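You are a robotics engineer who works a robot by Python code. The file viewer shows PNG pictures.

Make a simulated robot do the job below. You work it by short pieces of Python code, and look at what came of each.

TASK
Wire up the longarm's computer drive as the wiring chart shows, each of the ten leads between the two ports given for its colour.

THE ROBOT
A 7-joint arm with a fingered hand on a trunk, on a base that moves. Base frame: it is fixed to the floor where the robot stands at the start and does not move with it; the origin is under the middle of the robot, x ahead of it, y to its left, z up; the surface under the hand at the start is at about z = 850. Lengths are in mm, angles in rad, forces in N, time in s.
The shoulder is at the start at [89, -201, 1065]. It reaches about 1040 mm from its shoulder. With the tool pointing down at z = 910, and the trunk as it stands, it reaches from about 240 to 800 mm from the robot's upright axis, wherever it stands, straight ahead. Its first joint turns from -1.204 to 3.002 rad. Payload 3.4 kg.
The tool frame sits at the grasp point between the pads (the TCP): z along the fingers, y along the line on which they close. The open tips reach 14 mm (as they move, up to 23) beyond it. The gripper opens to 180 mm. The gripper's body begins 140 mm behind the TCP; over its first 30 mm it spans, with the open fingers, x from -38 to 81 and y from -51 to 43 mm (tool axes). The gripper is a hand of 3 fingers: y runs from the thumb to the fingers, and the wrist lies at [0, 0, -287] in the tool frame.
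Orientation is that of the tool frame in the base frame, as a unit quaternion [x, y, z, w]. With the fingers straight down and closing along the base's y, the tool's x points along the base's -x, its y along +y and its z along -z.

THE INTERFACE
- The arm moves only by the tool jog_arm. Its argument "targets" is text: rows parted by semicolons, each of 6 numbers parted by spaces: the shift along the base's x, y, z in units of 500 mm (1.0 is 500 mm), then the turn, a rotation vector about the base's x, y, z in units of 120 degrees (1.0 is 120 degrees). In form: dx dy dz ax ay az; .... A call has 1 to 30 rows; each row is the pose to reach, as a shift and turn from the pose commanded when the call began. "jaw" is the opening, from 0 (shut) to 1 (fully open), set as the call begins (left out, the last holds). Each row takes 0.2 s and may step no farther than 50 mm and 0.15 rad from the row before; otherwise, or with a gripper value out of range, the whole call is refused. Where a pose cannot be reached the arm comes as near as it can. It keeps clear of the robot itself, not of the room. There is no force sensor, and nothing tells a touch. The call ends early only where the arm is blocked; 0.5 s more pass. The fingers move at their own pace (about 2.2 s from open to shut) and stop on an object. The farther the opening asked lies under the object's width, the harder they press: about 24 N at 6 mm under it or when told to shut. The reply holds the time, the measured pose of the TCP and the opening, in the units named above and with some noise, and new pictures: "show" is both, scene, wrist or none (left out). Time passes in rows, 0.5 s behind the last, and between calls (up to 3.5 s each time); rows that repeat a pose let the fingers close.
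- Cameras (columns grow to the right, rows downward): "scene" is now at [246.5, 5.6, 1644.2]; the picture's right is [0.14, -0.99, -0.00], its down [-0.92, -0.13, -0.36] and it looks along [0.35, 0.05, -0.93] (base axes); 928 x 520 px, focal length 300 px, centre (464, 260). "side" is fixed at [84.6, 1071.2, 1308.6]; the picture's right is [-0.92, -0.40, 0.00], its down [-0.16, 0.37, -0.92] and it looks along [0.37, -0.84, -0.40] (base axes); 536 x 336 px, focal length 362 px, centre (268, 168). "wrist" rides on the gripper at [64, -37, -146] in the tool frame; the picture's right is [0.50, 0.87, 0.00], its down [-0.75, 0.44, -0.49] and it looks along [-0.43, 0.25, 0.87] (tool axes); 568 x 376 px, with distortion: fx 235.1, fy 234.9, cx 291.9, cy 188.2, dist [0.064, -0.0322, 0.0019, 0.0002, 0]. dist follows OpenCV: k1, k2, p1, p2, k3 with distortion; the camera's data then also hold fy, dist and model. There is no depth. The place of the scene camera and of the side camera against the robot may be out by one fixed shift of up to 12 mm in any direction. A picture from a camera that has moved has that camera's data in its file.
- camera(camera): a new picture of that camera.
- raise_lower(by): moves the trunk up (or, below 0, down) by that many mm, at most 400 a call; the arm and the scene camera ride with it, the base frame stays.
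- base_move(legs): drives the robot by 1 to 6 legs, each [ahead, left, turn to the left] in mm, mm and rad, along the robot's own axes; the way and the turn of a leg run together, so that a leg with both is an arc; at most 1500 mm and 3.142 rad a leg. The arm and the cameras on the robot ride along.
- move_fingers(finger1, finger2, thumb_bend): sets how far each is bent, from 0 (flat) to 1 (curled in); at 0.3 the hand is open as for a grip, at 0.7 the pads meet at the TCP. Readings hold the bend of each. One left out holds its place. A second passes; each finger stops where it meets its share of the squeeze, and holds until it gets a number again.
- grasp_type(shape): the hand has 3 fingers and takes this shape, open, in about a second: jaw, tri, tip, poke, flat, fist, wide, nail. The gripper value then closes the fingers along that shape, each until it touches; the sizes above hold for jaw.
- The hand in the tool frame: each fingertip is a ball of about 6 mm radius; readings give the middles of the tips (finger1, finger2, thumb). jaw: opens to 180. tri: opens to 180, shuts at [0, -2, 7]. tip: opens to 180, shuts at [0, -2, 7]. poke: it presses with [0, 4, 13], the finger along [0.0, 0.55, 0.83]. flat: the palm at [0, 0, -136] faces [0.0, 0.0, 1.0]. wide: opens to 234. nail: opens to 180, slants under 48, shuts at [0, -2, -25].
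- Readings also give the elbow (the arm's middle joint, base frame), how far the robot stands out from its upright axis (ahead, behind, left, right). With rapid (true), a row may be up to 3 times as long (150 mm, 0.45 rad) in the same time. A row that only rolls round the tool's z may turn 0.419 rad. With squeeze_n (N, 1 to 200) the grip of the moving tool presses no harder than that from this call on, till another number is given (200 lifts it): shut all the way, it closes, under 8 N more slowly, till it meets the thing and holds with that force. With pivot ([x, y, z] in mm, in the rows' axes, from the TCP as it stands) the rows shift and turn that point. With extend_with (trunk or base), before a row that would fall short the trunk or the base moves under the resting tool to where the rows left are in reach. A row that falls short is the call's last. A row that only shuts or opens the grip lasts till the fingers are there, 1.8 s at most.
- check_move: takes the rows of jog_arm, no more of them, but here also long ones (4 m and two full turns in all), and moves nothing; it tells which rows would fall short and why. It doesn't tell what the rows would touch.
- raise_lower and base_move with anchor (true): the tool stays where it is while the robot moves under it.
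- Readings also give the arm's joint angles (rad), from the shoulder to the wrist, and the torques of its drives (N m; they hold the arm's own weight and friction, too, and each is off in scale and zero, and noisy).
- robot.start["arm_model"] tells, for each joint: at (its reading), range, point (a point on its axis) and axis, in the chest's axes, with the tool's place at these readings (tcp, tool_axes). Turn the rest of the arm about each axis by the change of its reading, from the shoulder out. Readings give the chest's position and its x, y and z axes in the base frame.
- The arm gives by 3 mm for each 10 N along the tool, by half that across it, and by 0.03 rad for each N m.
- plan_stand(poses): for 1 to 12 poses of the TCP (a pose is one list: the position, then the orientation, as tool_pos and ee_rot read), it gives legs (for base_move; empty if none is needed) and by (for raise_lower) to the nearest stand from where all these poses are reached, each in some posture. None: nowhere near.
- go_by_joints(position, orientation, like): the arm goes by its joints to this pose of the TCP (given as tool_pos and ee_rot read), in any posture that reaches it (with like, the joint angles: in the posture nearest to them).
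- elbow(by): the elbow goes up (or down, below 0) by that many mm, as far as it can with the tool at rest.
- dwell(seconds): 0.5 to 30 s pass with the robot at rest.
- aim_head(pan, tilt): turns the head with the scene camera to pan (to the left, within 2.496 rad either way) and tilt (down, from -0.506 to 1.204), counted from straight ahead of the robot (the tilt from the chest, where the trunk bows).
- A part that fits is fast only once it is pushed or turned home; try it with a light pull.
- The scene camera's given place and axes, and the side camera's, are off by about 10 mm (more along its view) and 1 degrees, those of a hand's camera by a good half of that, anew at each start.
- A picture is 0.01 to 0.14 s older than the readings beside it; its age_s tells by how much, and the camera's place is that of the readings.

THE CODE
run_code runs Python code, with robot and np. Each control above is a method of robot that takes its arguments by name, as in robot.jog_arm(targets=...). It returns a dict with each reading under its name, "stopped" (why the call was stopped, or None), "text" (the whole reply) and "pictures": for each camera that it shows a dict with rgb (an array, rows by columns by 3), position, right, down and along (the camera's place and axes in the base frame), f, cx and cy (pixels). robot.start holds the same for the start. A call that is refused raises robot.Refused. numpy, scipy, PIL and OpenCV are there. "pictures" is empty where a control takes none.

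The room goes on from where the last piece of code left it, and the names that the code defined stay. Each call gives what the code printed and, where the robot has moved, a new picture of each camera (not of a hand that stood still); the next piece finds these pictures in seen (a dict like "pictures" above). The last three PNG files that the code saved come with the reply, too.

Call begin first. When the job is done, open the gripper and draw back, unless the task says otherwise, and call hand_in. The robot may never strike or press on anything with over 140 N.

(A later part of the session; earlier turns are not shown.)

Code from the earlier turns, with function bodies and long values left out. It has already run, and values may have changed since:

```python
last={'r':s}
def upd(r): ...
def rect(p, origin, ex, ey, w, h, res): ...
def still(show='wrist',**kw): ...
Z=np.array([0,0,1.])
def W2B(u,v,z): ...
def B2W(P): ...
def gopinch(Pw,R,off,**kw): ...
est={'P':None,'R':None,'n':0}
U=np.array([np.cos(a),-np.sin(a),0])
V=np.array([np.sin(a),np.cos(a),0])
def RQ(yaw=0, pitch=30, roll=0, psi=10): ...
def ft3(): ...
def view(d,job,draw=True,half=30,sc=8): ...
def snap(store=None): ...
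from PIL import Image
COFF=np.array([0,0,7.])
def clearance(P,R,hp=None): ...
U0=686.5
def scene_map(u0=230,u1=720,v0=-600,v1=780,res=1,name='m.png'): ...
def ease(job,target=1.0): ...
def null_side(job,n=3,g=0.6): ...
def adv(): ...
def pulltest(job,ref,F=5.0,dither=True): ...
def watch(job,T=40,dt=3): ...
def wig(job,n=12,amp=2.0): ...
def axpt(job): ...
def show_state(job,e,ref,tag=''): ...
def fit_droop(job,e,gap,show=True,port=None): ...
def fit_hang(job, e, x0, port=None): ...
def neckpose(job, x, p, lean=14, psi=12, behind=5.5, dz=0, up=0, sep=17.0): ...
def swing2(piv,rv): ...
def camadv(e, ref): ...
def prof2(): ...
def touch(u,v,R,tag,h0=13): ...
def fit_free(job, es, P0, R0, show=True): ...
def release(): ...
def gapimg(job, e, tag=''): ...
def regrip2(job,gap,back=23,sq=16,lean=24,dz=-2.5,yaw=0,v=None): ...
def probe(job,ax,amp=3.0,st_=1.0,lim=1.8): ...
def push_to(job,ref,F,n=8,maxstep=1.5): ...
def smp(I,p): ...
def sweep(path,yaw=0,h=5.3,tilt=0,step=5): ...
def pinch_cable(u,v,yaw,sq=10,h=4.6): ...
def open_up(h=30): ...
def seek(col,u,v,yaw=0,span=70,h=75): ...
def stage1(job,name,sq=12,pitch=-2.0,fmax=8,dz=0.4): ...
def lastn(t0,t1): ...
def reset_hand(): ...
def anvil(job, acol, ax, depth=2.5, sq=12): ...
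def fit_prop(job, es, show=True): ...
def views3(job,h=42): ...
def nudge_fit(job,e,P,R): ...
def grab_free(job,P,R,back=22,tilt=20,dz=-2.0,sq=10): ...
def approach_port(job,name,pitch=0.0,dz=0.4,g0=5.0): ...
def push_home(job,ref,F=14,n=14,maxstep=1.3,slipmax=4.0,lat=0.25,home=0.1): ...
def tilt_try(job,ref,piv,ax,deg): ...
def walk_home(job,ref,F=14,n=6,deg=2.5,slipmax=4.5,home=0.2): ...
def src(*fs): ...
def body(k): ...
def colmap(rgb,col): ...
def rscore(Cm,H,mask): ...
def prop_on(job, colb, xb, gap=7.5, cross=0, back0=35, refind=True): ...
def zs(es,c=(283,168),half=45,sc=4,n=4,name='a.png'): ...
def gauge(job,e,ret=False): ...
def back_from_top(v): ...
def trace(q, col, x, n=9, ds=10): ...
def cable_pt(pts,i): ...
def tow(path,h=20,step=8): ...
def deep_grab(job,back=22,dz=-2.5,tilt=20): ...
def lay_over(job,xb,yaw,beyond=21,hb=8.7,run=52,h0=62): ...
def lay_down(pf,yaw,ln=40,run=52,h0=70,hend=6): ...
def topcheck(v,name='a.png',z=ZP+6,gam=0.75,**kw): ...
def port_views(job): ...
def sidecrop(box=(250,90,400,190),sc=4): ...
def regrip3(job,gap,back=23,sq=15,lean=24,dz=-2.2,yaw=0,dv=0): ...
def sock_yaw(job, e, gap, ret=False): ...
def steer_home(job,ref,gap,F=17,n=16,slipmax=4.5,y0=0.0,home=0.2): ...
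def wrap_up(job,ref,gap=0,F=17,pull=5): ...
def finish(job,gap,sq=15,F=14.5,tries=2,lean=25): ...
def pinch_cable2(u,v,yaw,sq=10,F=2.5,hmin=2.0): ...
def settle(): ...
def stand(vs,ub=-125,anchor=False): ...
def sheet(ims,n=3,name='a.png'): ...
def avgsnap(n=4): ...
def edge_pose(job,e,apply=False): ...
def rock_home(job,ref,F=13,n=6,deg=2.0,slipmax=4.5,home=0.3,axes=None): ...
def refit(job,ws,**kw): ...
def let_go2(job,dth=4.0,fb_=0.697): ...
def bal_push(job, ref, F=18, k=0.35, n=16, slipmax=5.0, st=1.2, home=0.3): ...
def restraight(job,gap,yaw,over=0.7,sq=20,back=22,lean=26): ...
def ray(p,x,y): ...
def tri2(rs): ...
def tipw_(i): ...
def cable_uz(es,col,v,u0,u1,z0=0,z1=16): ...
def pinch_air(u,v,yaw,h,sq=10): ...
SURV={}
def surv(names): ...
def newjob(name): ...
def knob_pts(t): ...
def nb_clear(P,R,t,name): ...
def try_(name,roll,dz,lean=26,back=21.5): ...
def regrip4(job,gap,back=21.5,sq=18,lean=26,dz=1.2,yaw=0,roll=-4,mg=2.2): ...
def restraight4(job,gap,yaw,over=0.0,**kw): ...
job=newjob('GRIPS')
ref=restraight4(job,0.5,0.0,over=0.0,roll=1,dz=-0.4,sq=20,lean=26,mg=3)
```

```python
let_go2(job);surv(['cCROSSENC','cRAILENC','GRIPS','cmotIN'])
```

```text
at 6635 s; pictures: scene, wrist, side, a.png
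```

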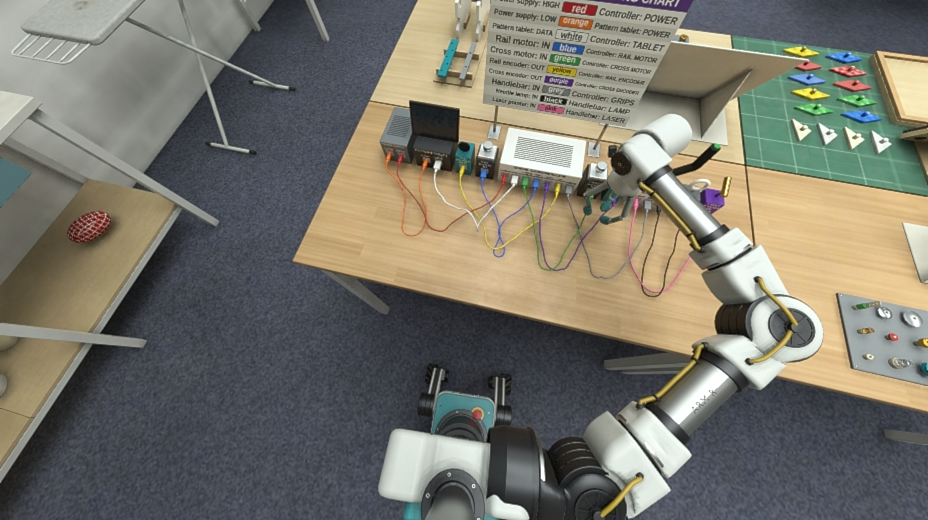

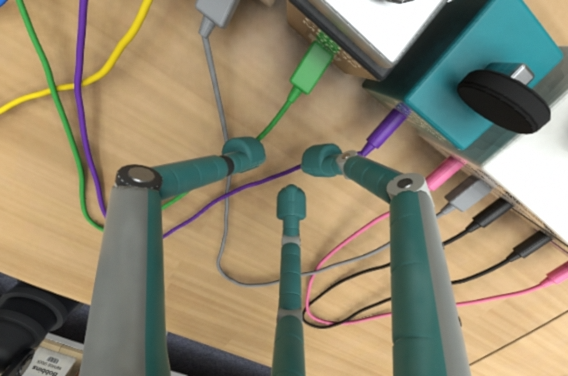

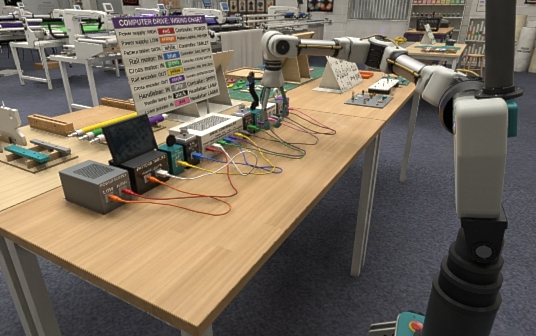

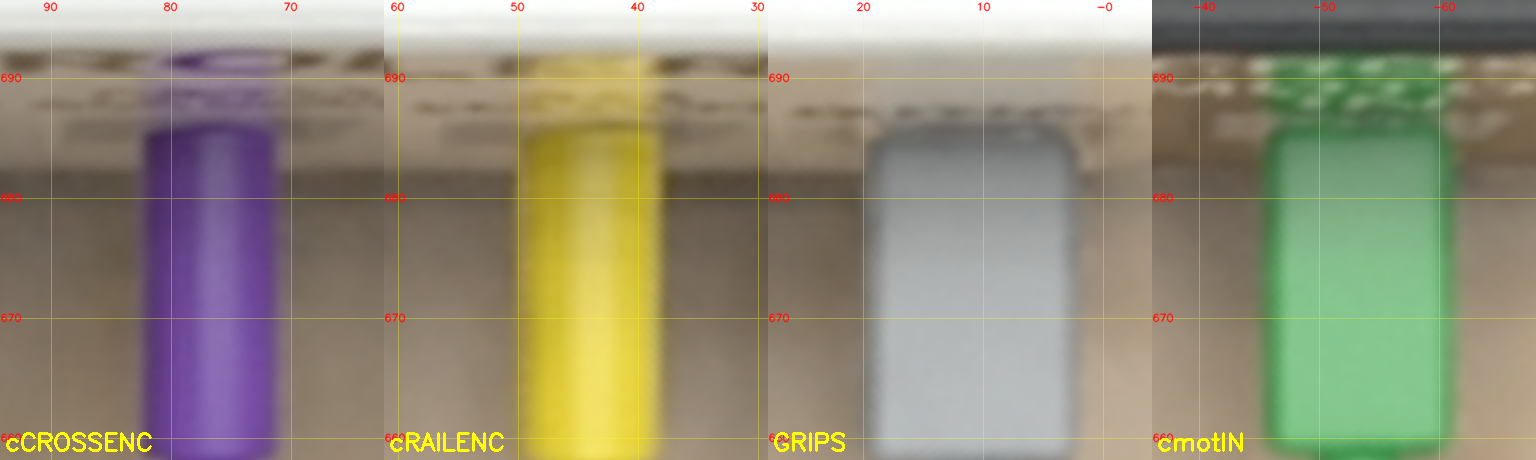

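```python
back_from_top(-40);gopinch(W2B(480,-20,1000),RQ(0,8,0,0),COFF,step=30);stand(-310)
gopinch(W2B(U0-150,-200,970),RQ(0,8,0,0),COFF,step=30)
surv(['hbLASER','laserIN','lampIN','hbLAMP','hbIN']);sheet([SURV[n_] for n_ in('hbLASER','hbIN','hbLAMP','lampIN','laserIN')],3)
```

```text
base at [-135.9, -91.8, 0.003] tool [ 478. -287. 1009.]
at 6674 s; pictures: scene, wrist, side, a.png
```

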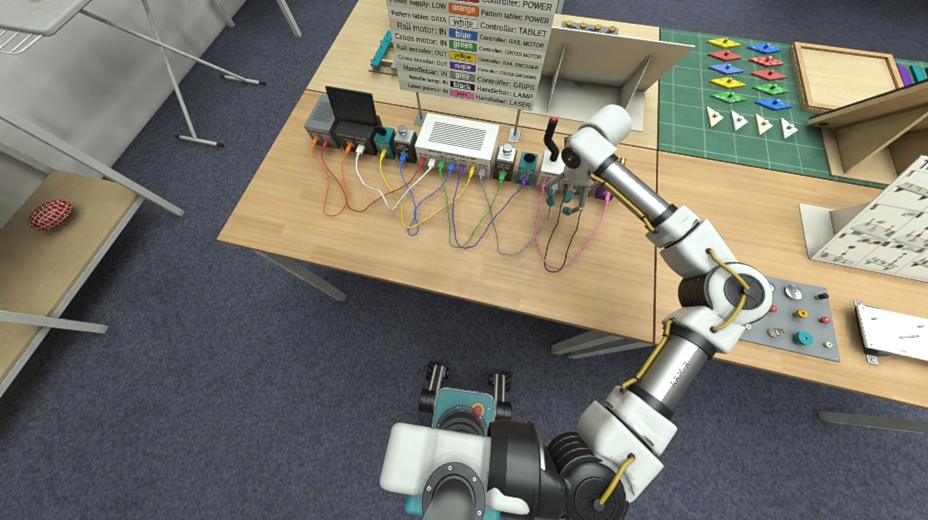

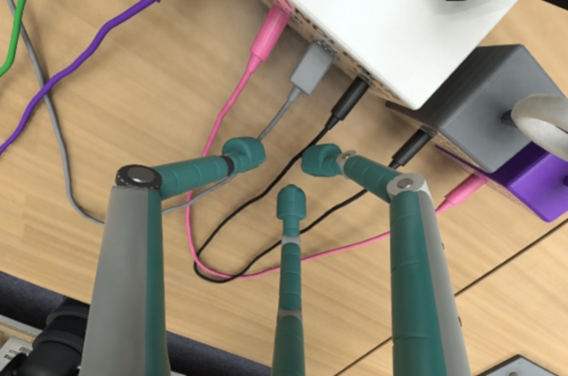

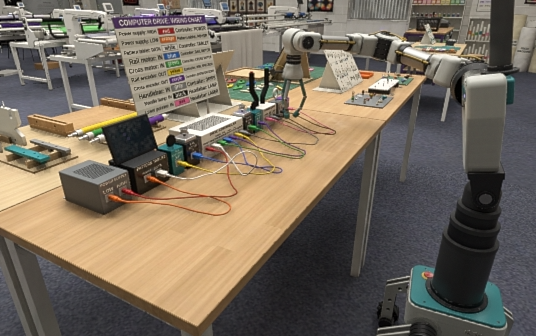

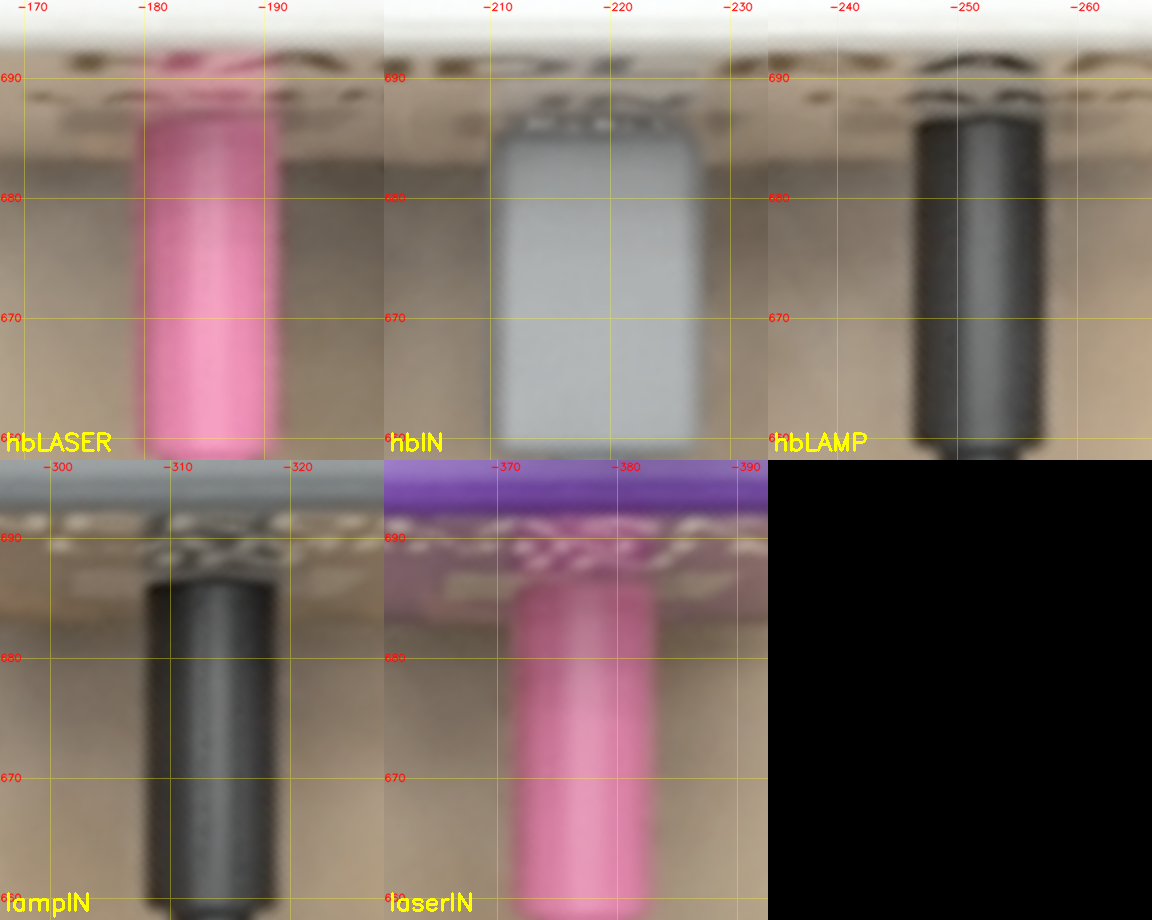

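```python
for roll in(0,-3,-5): try_('hbIN',roll,-0.2)
job=newjob('hbIN');ref=restraight4(job,0.5,0.0,over=0.0,roll=-3,dz=-0.4,sq=20,lean=26,mg=2.2);print(clearance(est['P'],est['R']))
```

```text
hbIN roll 0 dz -0.2 open [(3.8, 'hbLASER'), (4.6, 'hbLASER'), (1.0, 'hbLAMP')] tips z [-3.   2.6 -0.2]
hbIN roll 0 dz -0.2 shut [(5.0, 'hbLASER'), (6.4, 'hbLASER'), (4.4, 'hbLAMP')] tips z [-2.   1.6 -0.2]
hbIN roll -3 dz -0.2 open [(3.9, 'hbLASER'), (3.9, 'hbLASER'), (1.9, 'hbLAMP')] tips z [-3.9  1.8  0.6]
hbIN roll -3 dz -0.2 shut [(4.8, 'hbLASER'), (5.5, 'hbLASER'), (5.4, 'hbLAMP')] tips z [-2.7  0.8  0.4]
hbIN roll -5 dz -0.2 open [(4.0, 'hbLASER'), (3.3, 'hbLASER'), (2.5, 'hbLAMP')] tips z [-4.4  1.2  1.2]
hbIN roll -5 dz -0.2 shut [(4.7, 'hbLASER'), (5.0, 'hbLASER'), (6.0, 'hbLAMP')] tips z [-3.1  0.4  0.8]
plate [-0.8  0.4] [1. 0.] [[4.8, 3.1, 8.8], [-6.0, 4.7, 7.7], [-0.7, -27.4, 6.9]]
4 N [[5.0, 2.9, 6.4], [-4.5, 2.9, 7.7], [0.1, -25.3, 6.2]] [ 0.5 -0.2 -0.6]
10 N [[4.5, 2.1, 7.2], [-4.2, 1.8, 7.1], [0.2, -23.4, 7.3]] [ 0.3 -0.5 -0.6]
20 N [[2.5, 2.4, 6.8], [-4.2, 1.8, 7.1], [0.0, -23.7, 6.2]] [ 0.7 -0.7 -0.8]
[ 1.  -0.8  0.8]
yaw 1.3 gauge 0.2
(7.215264385457486, 30.30098335593857)
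at 6695 s; pictures: scene, wrist, side, b.png
```

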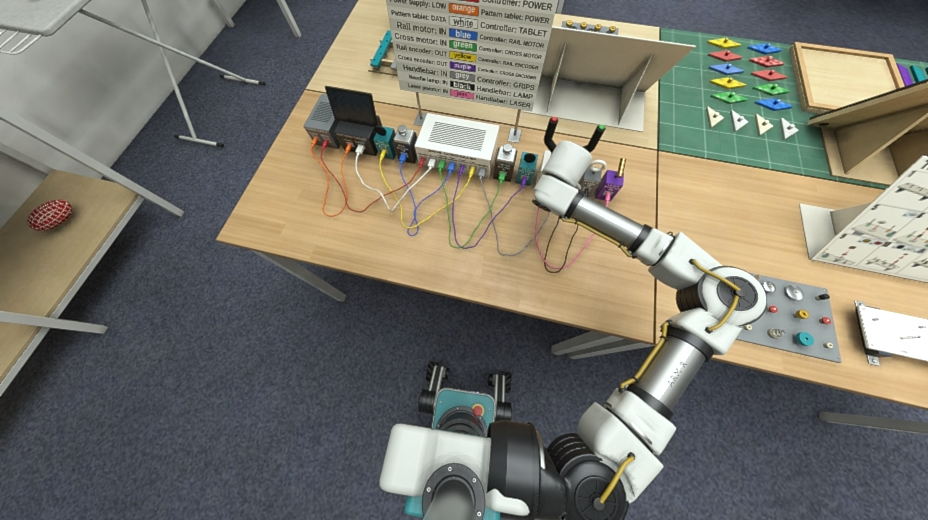

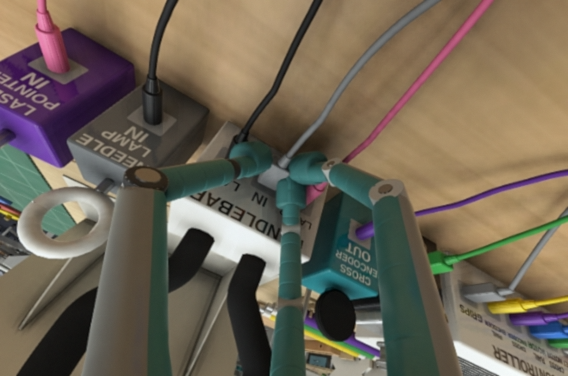

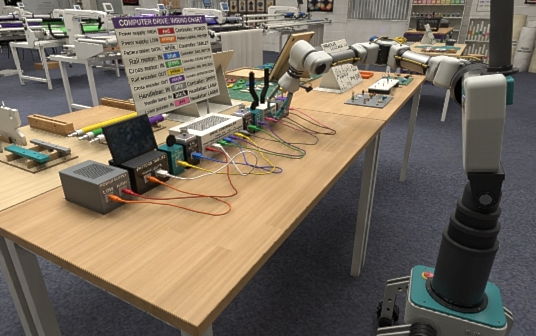

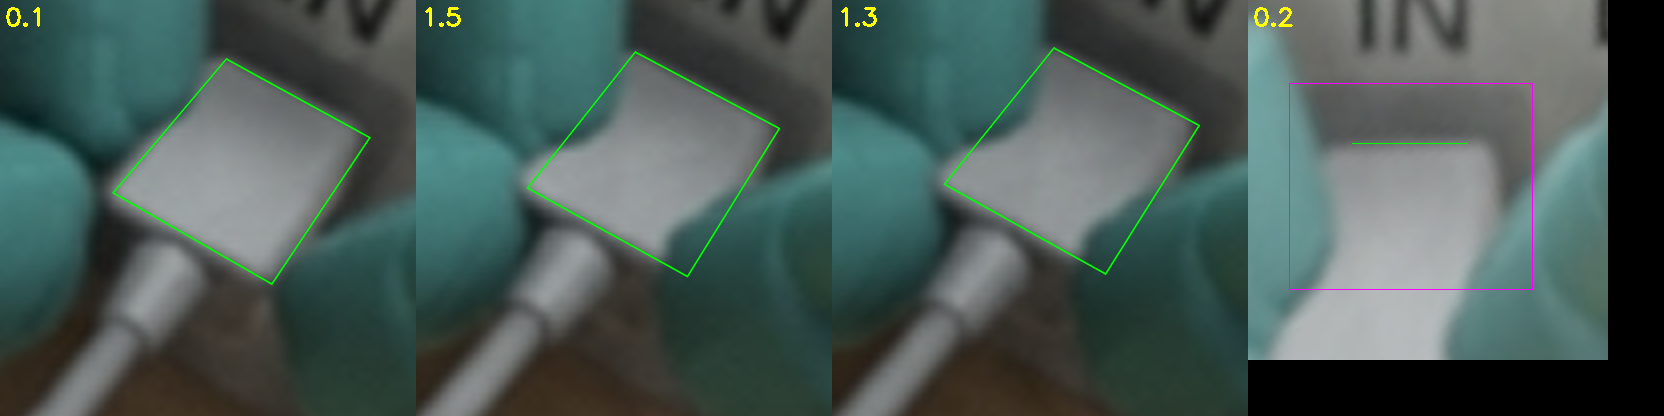

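```python
print(bal_push(job,ref,F=15,k=0.15,home=-9));print(rock_home(job,ref,F=16,n=2,deg=1.5,axes=[U,Z],home=-9));print(clearance(est['P'],est['R']))
let_go2(job,dth=3.0);surv(['hbLASER','hbIN','hbLAMP','lampIN'])
```

```text
F [-1.1 -1.7  1.1] turn 0.4 slip 0.2 gauge 0.2 yaw 0.4 [[2.7, 3.1, 6.9], [-3.9, 1.2, 7.3], [-0.4, -22.5, 6.0]]
 F [-4.7 -0.6  1.8] turn 0.6 slip 0.4 gauge 0.0 yaw 1.6 [[2.7, 3.1, 6.9], [-3.9, 1.2, 7.3], [0.1, -21.6, 6.3]]
 F [-8.  -0.4  0.5] turn 1.1 slip 0.9 gauge 0.0 yaw 0.7 [[3.3, 1.6, 6.6], [-3.2, 1.3, 7.3], [0.1, -21.6, 6.3]]
 F [-8.  -0.7  1.6] turn 1.6 slip 0.9 gauge -0.2 yaw 0.8 [[3.3, 1.6, 6.6], [-3.2, 1.3, 7.3], [-0.3, -23.4, 6.6]]
 F [-10.9  -1.    1.9] turn 1.6 slip 1.1 gauge 0.2 yaw 0.6 [[3.3, 1.6, 6.6], [-3.2, 1.3, 7.3], [-0.3, -23.4, 6.6]]
 F [-14.8  -0.1   2. ] turn 2.0 slip 1.6 gauge -0.2 yaw 0.7 [[3.3, 1.6, 6.6], [-3.2, 1.3, 7.3], [-0.3, -23.4, 6.6]]
end: force
('force', np.float64(-0.2))
push [-15.9  -0.2   1.6] slip 1.9 depth 8.5 gauge -0.4 | rock [-14.   -0.5   2.1] slip 1.9 depth 9.2 gauge -0.3 yaw 2.0 [-0.3, -23.4, 6.6]
push [-15.5  -0.    2.3] slip 2.0 depth 9.4 gauge -0.7 | rock [-14.5  -0.4   1.6] slip 2.5 depth 9.2 gauge -0.6 yaw 2.0 [-0.3, -23.4, 6.6]
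end: steps
('steps', np.float64(-0.6))
(-1.426140602757048, 29.765270185347163)
at 6731 s; pictures: scene, wrist, side, a.png
```

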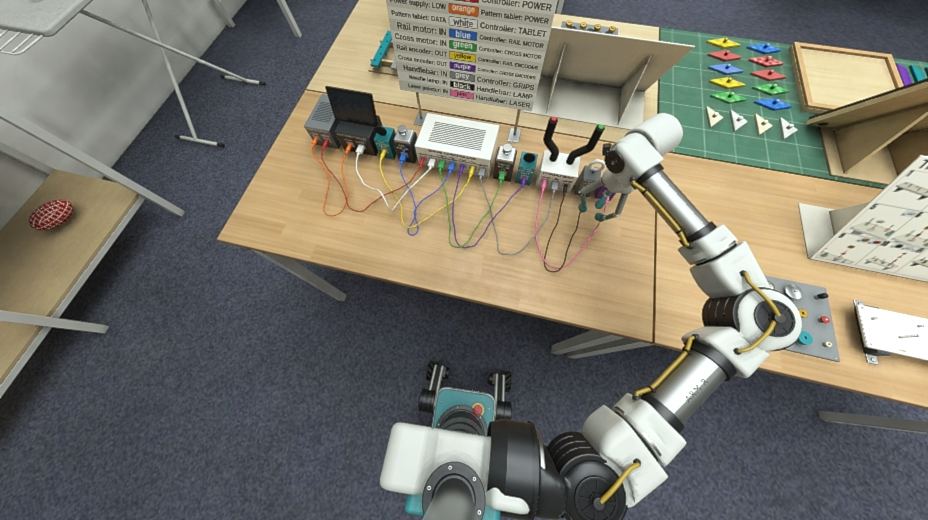

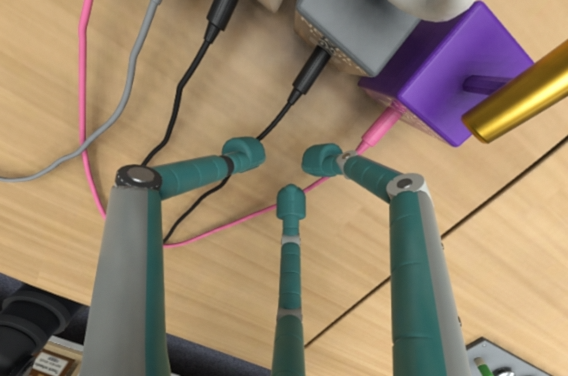

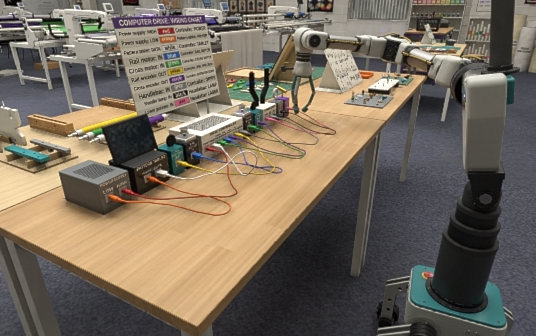

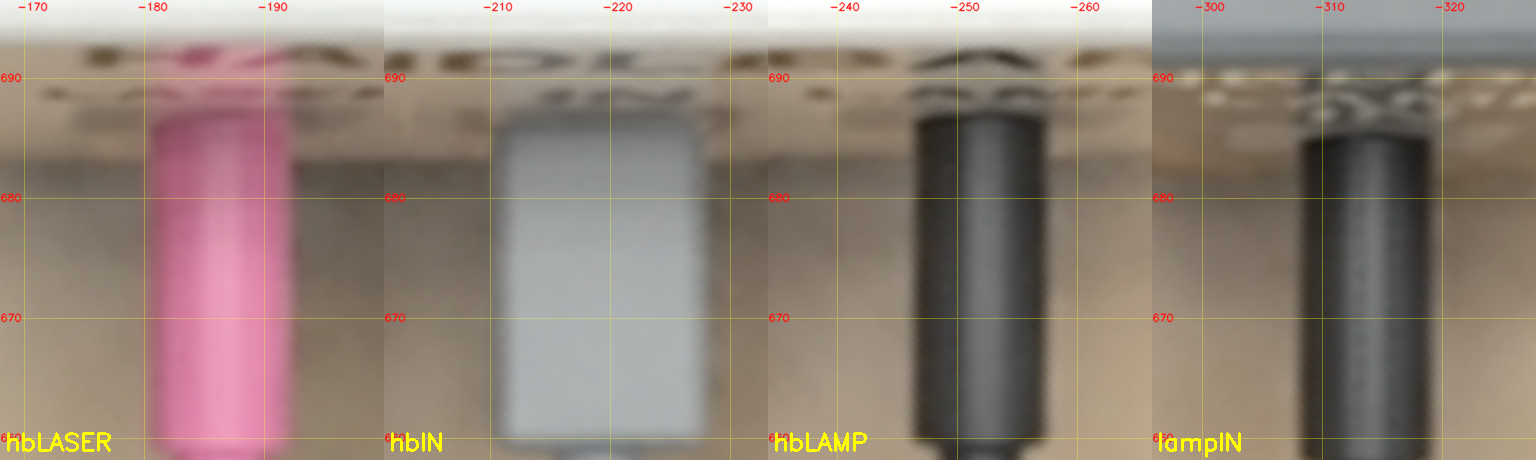

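```python
job=newjob('lampIN');g=regrip3(job,0.0,back=20.5,sq=13.5,lean=26,dz=-2.2,yaw=0);print(null_side(job));ref=snap();job['ref']=ref;job['ty']=ft3()[2][1]
print('gauge',gauge(job,ref),'clear',clearance(est['P'],est['R']));sheet([view(x,job) for x in (g[1],g[2],ref)],3)
```

```text
plate [-0.4  1.7] [0.6 1.3]
4 N [[5.0, 2.1, 7.3], [-5.1, 2.0, 7.1], [-0.1, -18.9, 6.8]] [ 1.2  0.1 -1.4]
10 N [[3.1, 0.9, 7.5], [-4.2, 1.6, 6.6], [-0.4, -17.8, 6.2]] [ 1.2 -0.4 -1.3]
13.5 N [[3.1, 0.9, 7.5], [-4.2, 1.6, 6.6], [-0.4, -17.9, 6.6]] [ 1.4 -0.9 -1.6]
[ 0.4 -0.4  0. ]
gauge 0.0 clear (5.415708595953211, 28.992132713530395)
at 6749 s; pictures: scene, wrist, side, a.png
```

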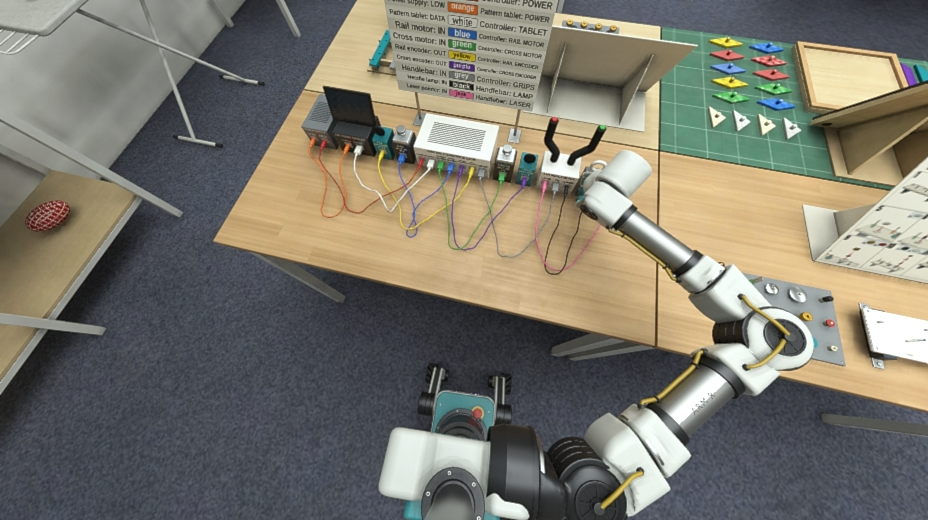

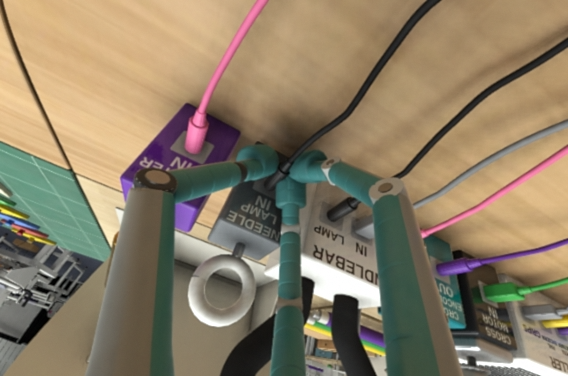

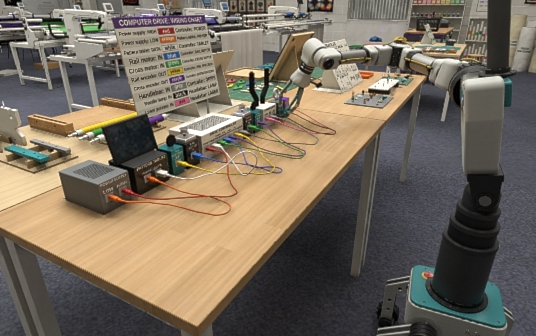

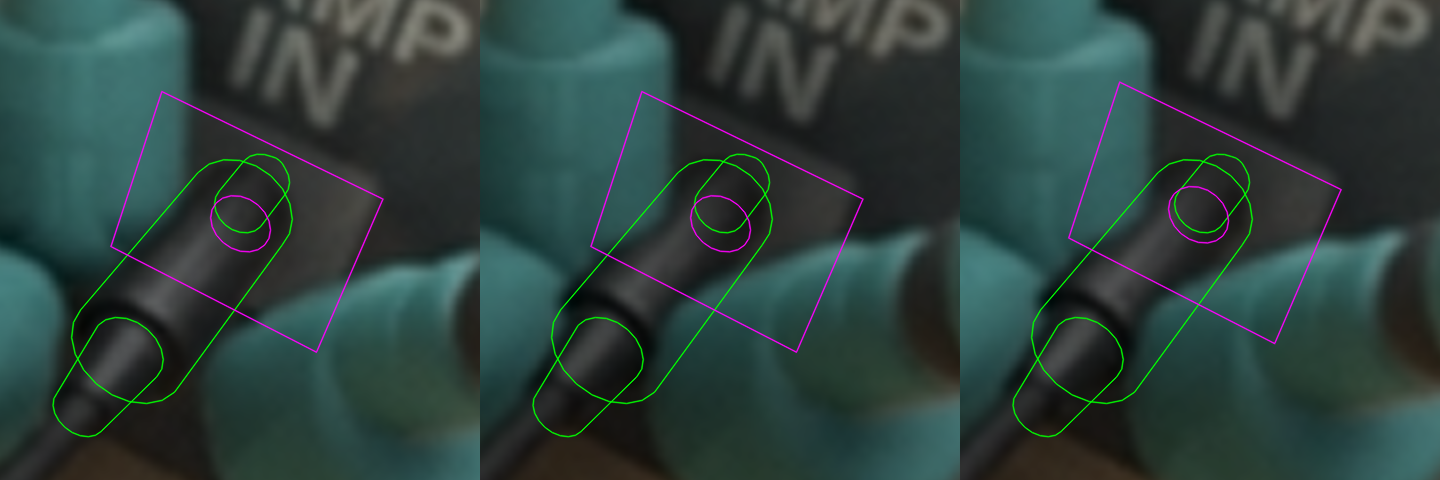

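```python
e=pulltest(job,ref,4.5,dither=False);print('gauge',gauge(job,snap()))
s_,w_,g=push_home(job,ref,11);print(ease(job,0.3));print(null_side(job));release();surv(['hbLAMP','lampIN','laserIN'])
```

```text
pull (N, moved mm): [(3.8, -0.1)]
gauge 0.5
 push F [-2.3  0.  -1. ] slip 0.3 depth 9.2 gauge 0.0 [0.6, -18.0, 6.6]
 push F [-5.5 -0.2  0.2] slip 0.6 depth 9.1 gauge 0.1 [0.6, -18.0, 6.6]
 push F [-9.4 -0.5 -0.6] slip 1.2 depth 8.5 gauge 0.3 [0.2, -17.9, 6.3]
 push F [-8.6 -0.2 -1. ] slip 1.3 depth 9.4 gauge 7.7 [0.0, -17.1, 6.3]
 push F [-11.1  -0.5  -0.5] slip 1.7 depth 9.2 gauge 4.2 [-0.5, -17.8, 6.0]
end: force
[ 1.86 -1.52 -0.19]
[ 3.4 -0.6  0.3]
at 6778 s; pictures: scene, wrist, side, a.png
```

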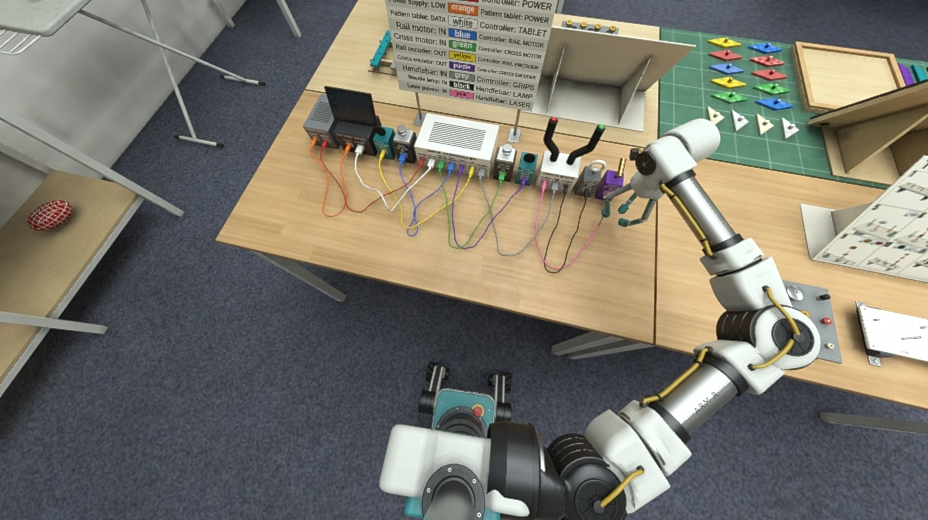

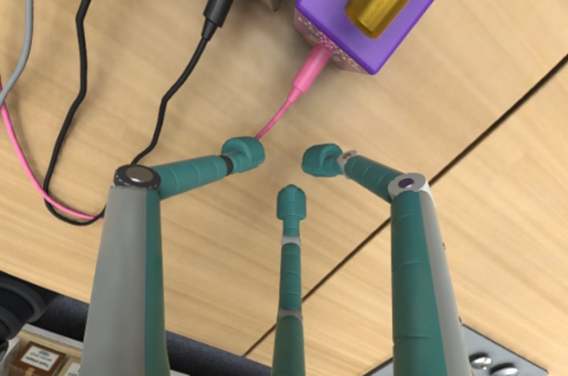

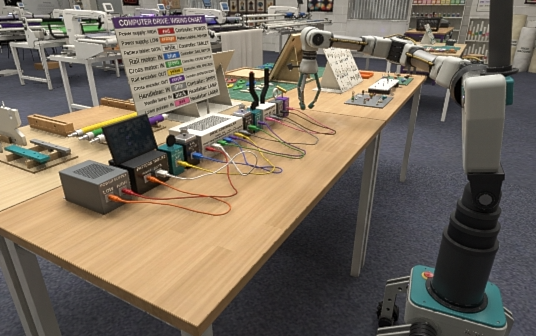

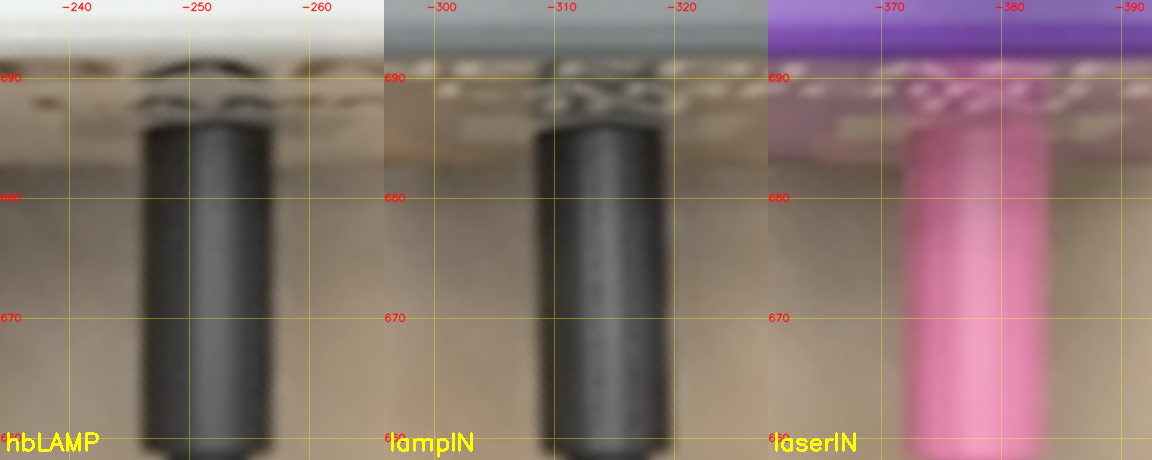

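```python
back_from_top(-350);gopinch(W2B(470,-300,1020),RQ(0,8,0,0),COFF,step=30);stand(100,ub=-150)
gopinch(W2B(540,110,960),RQ(0,28,0,0),COFF,step=30);e=snap()
front=rect(e['q'],W2B(U0,250,945),-V,-Z,280,92,4)
gopinch(W2B(400,-130,1080),RQ(0,5,0,0),COFF,step=30)
upd(robot.jog_arm(targets='0 0 0 0 0 0;0 0 0 0 0 0',jaw=1,squeeze_n=200));upd(robot.dwell(seconds=3));print('opening',still('none')['width'],'tool',np.round(B2W(np.array(last['r']['tool_pos']))))
Image.fromarray(front).save('a.png');scene_map(260,760,-450,680,res=1.3)
p=robot.aim_head(pan=0.0,tilt=0.62)['pictures']['scene'];Image.fromarray(p['rgb']).resize((1856,1040),Image.LANCZOS).crop((500,100,1600,800)).save('b.png')
```

```text
base at [-118.8, 315.7, 0.002] tool [ 442.  100. 1026.]
opening 179.4 tool [ 401. -129. 1086.]
at 6808 s; pictures: scene, wrist, side, a.png, m.png, b.png
```

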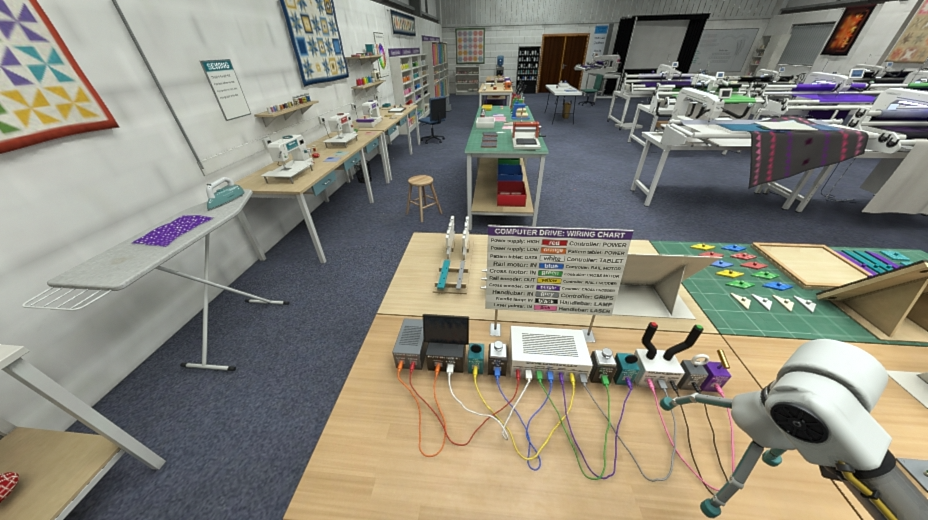

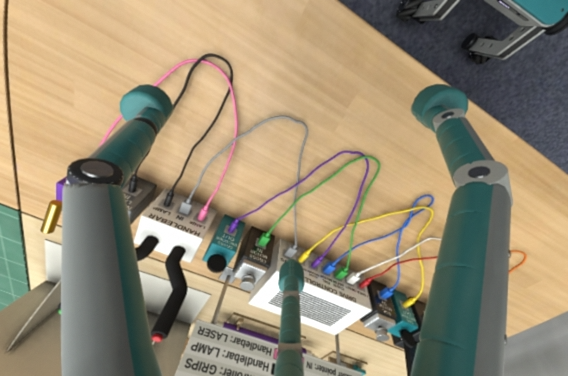

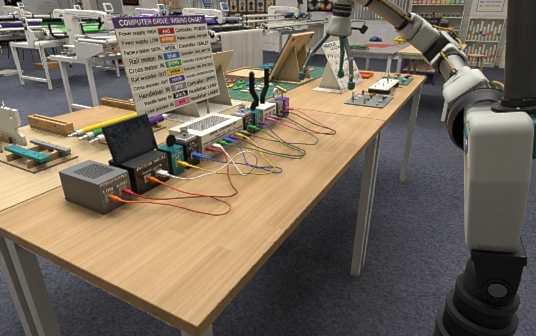

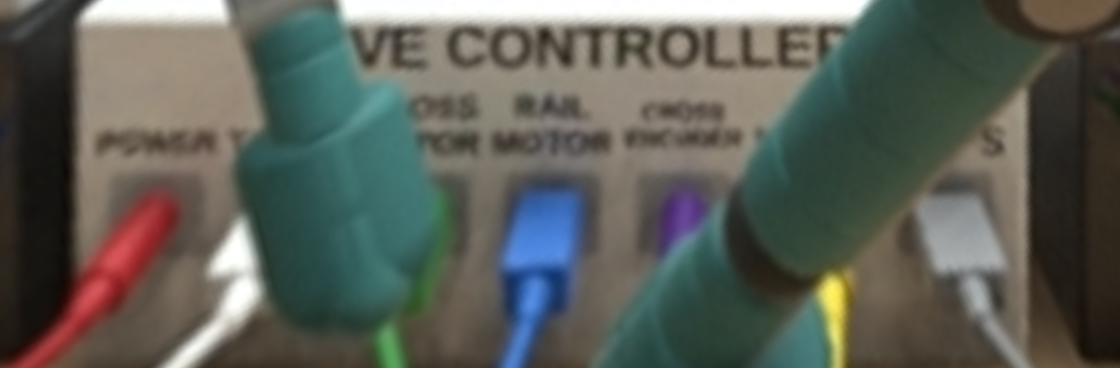

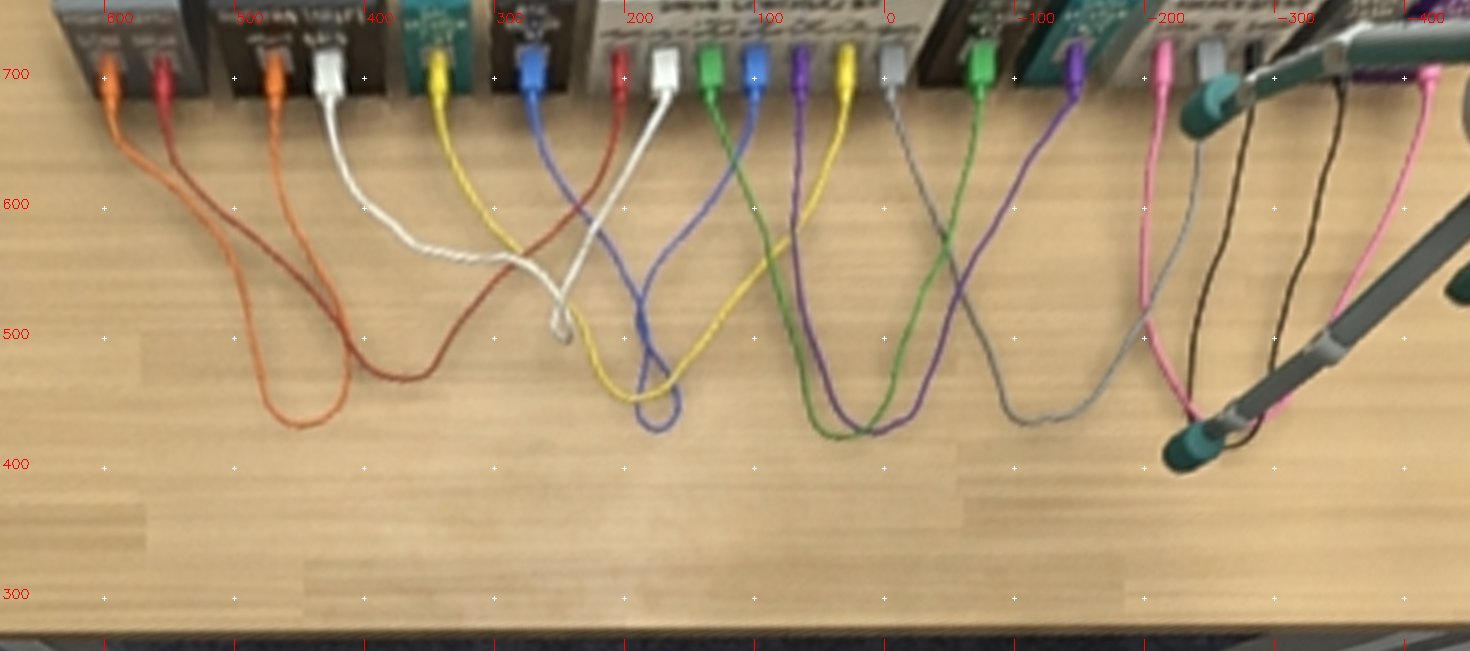

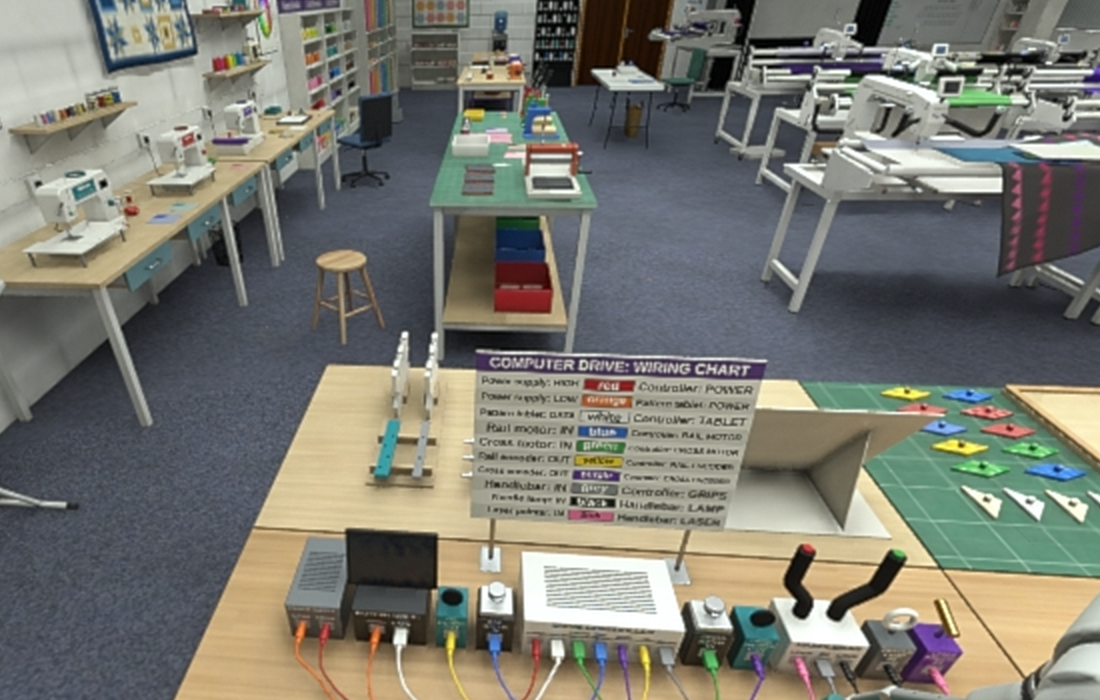

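Request:
hand_in()

```text
Handed in.
```

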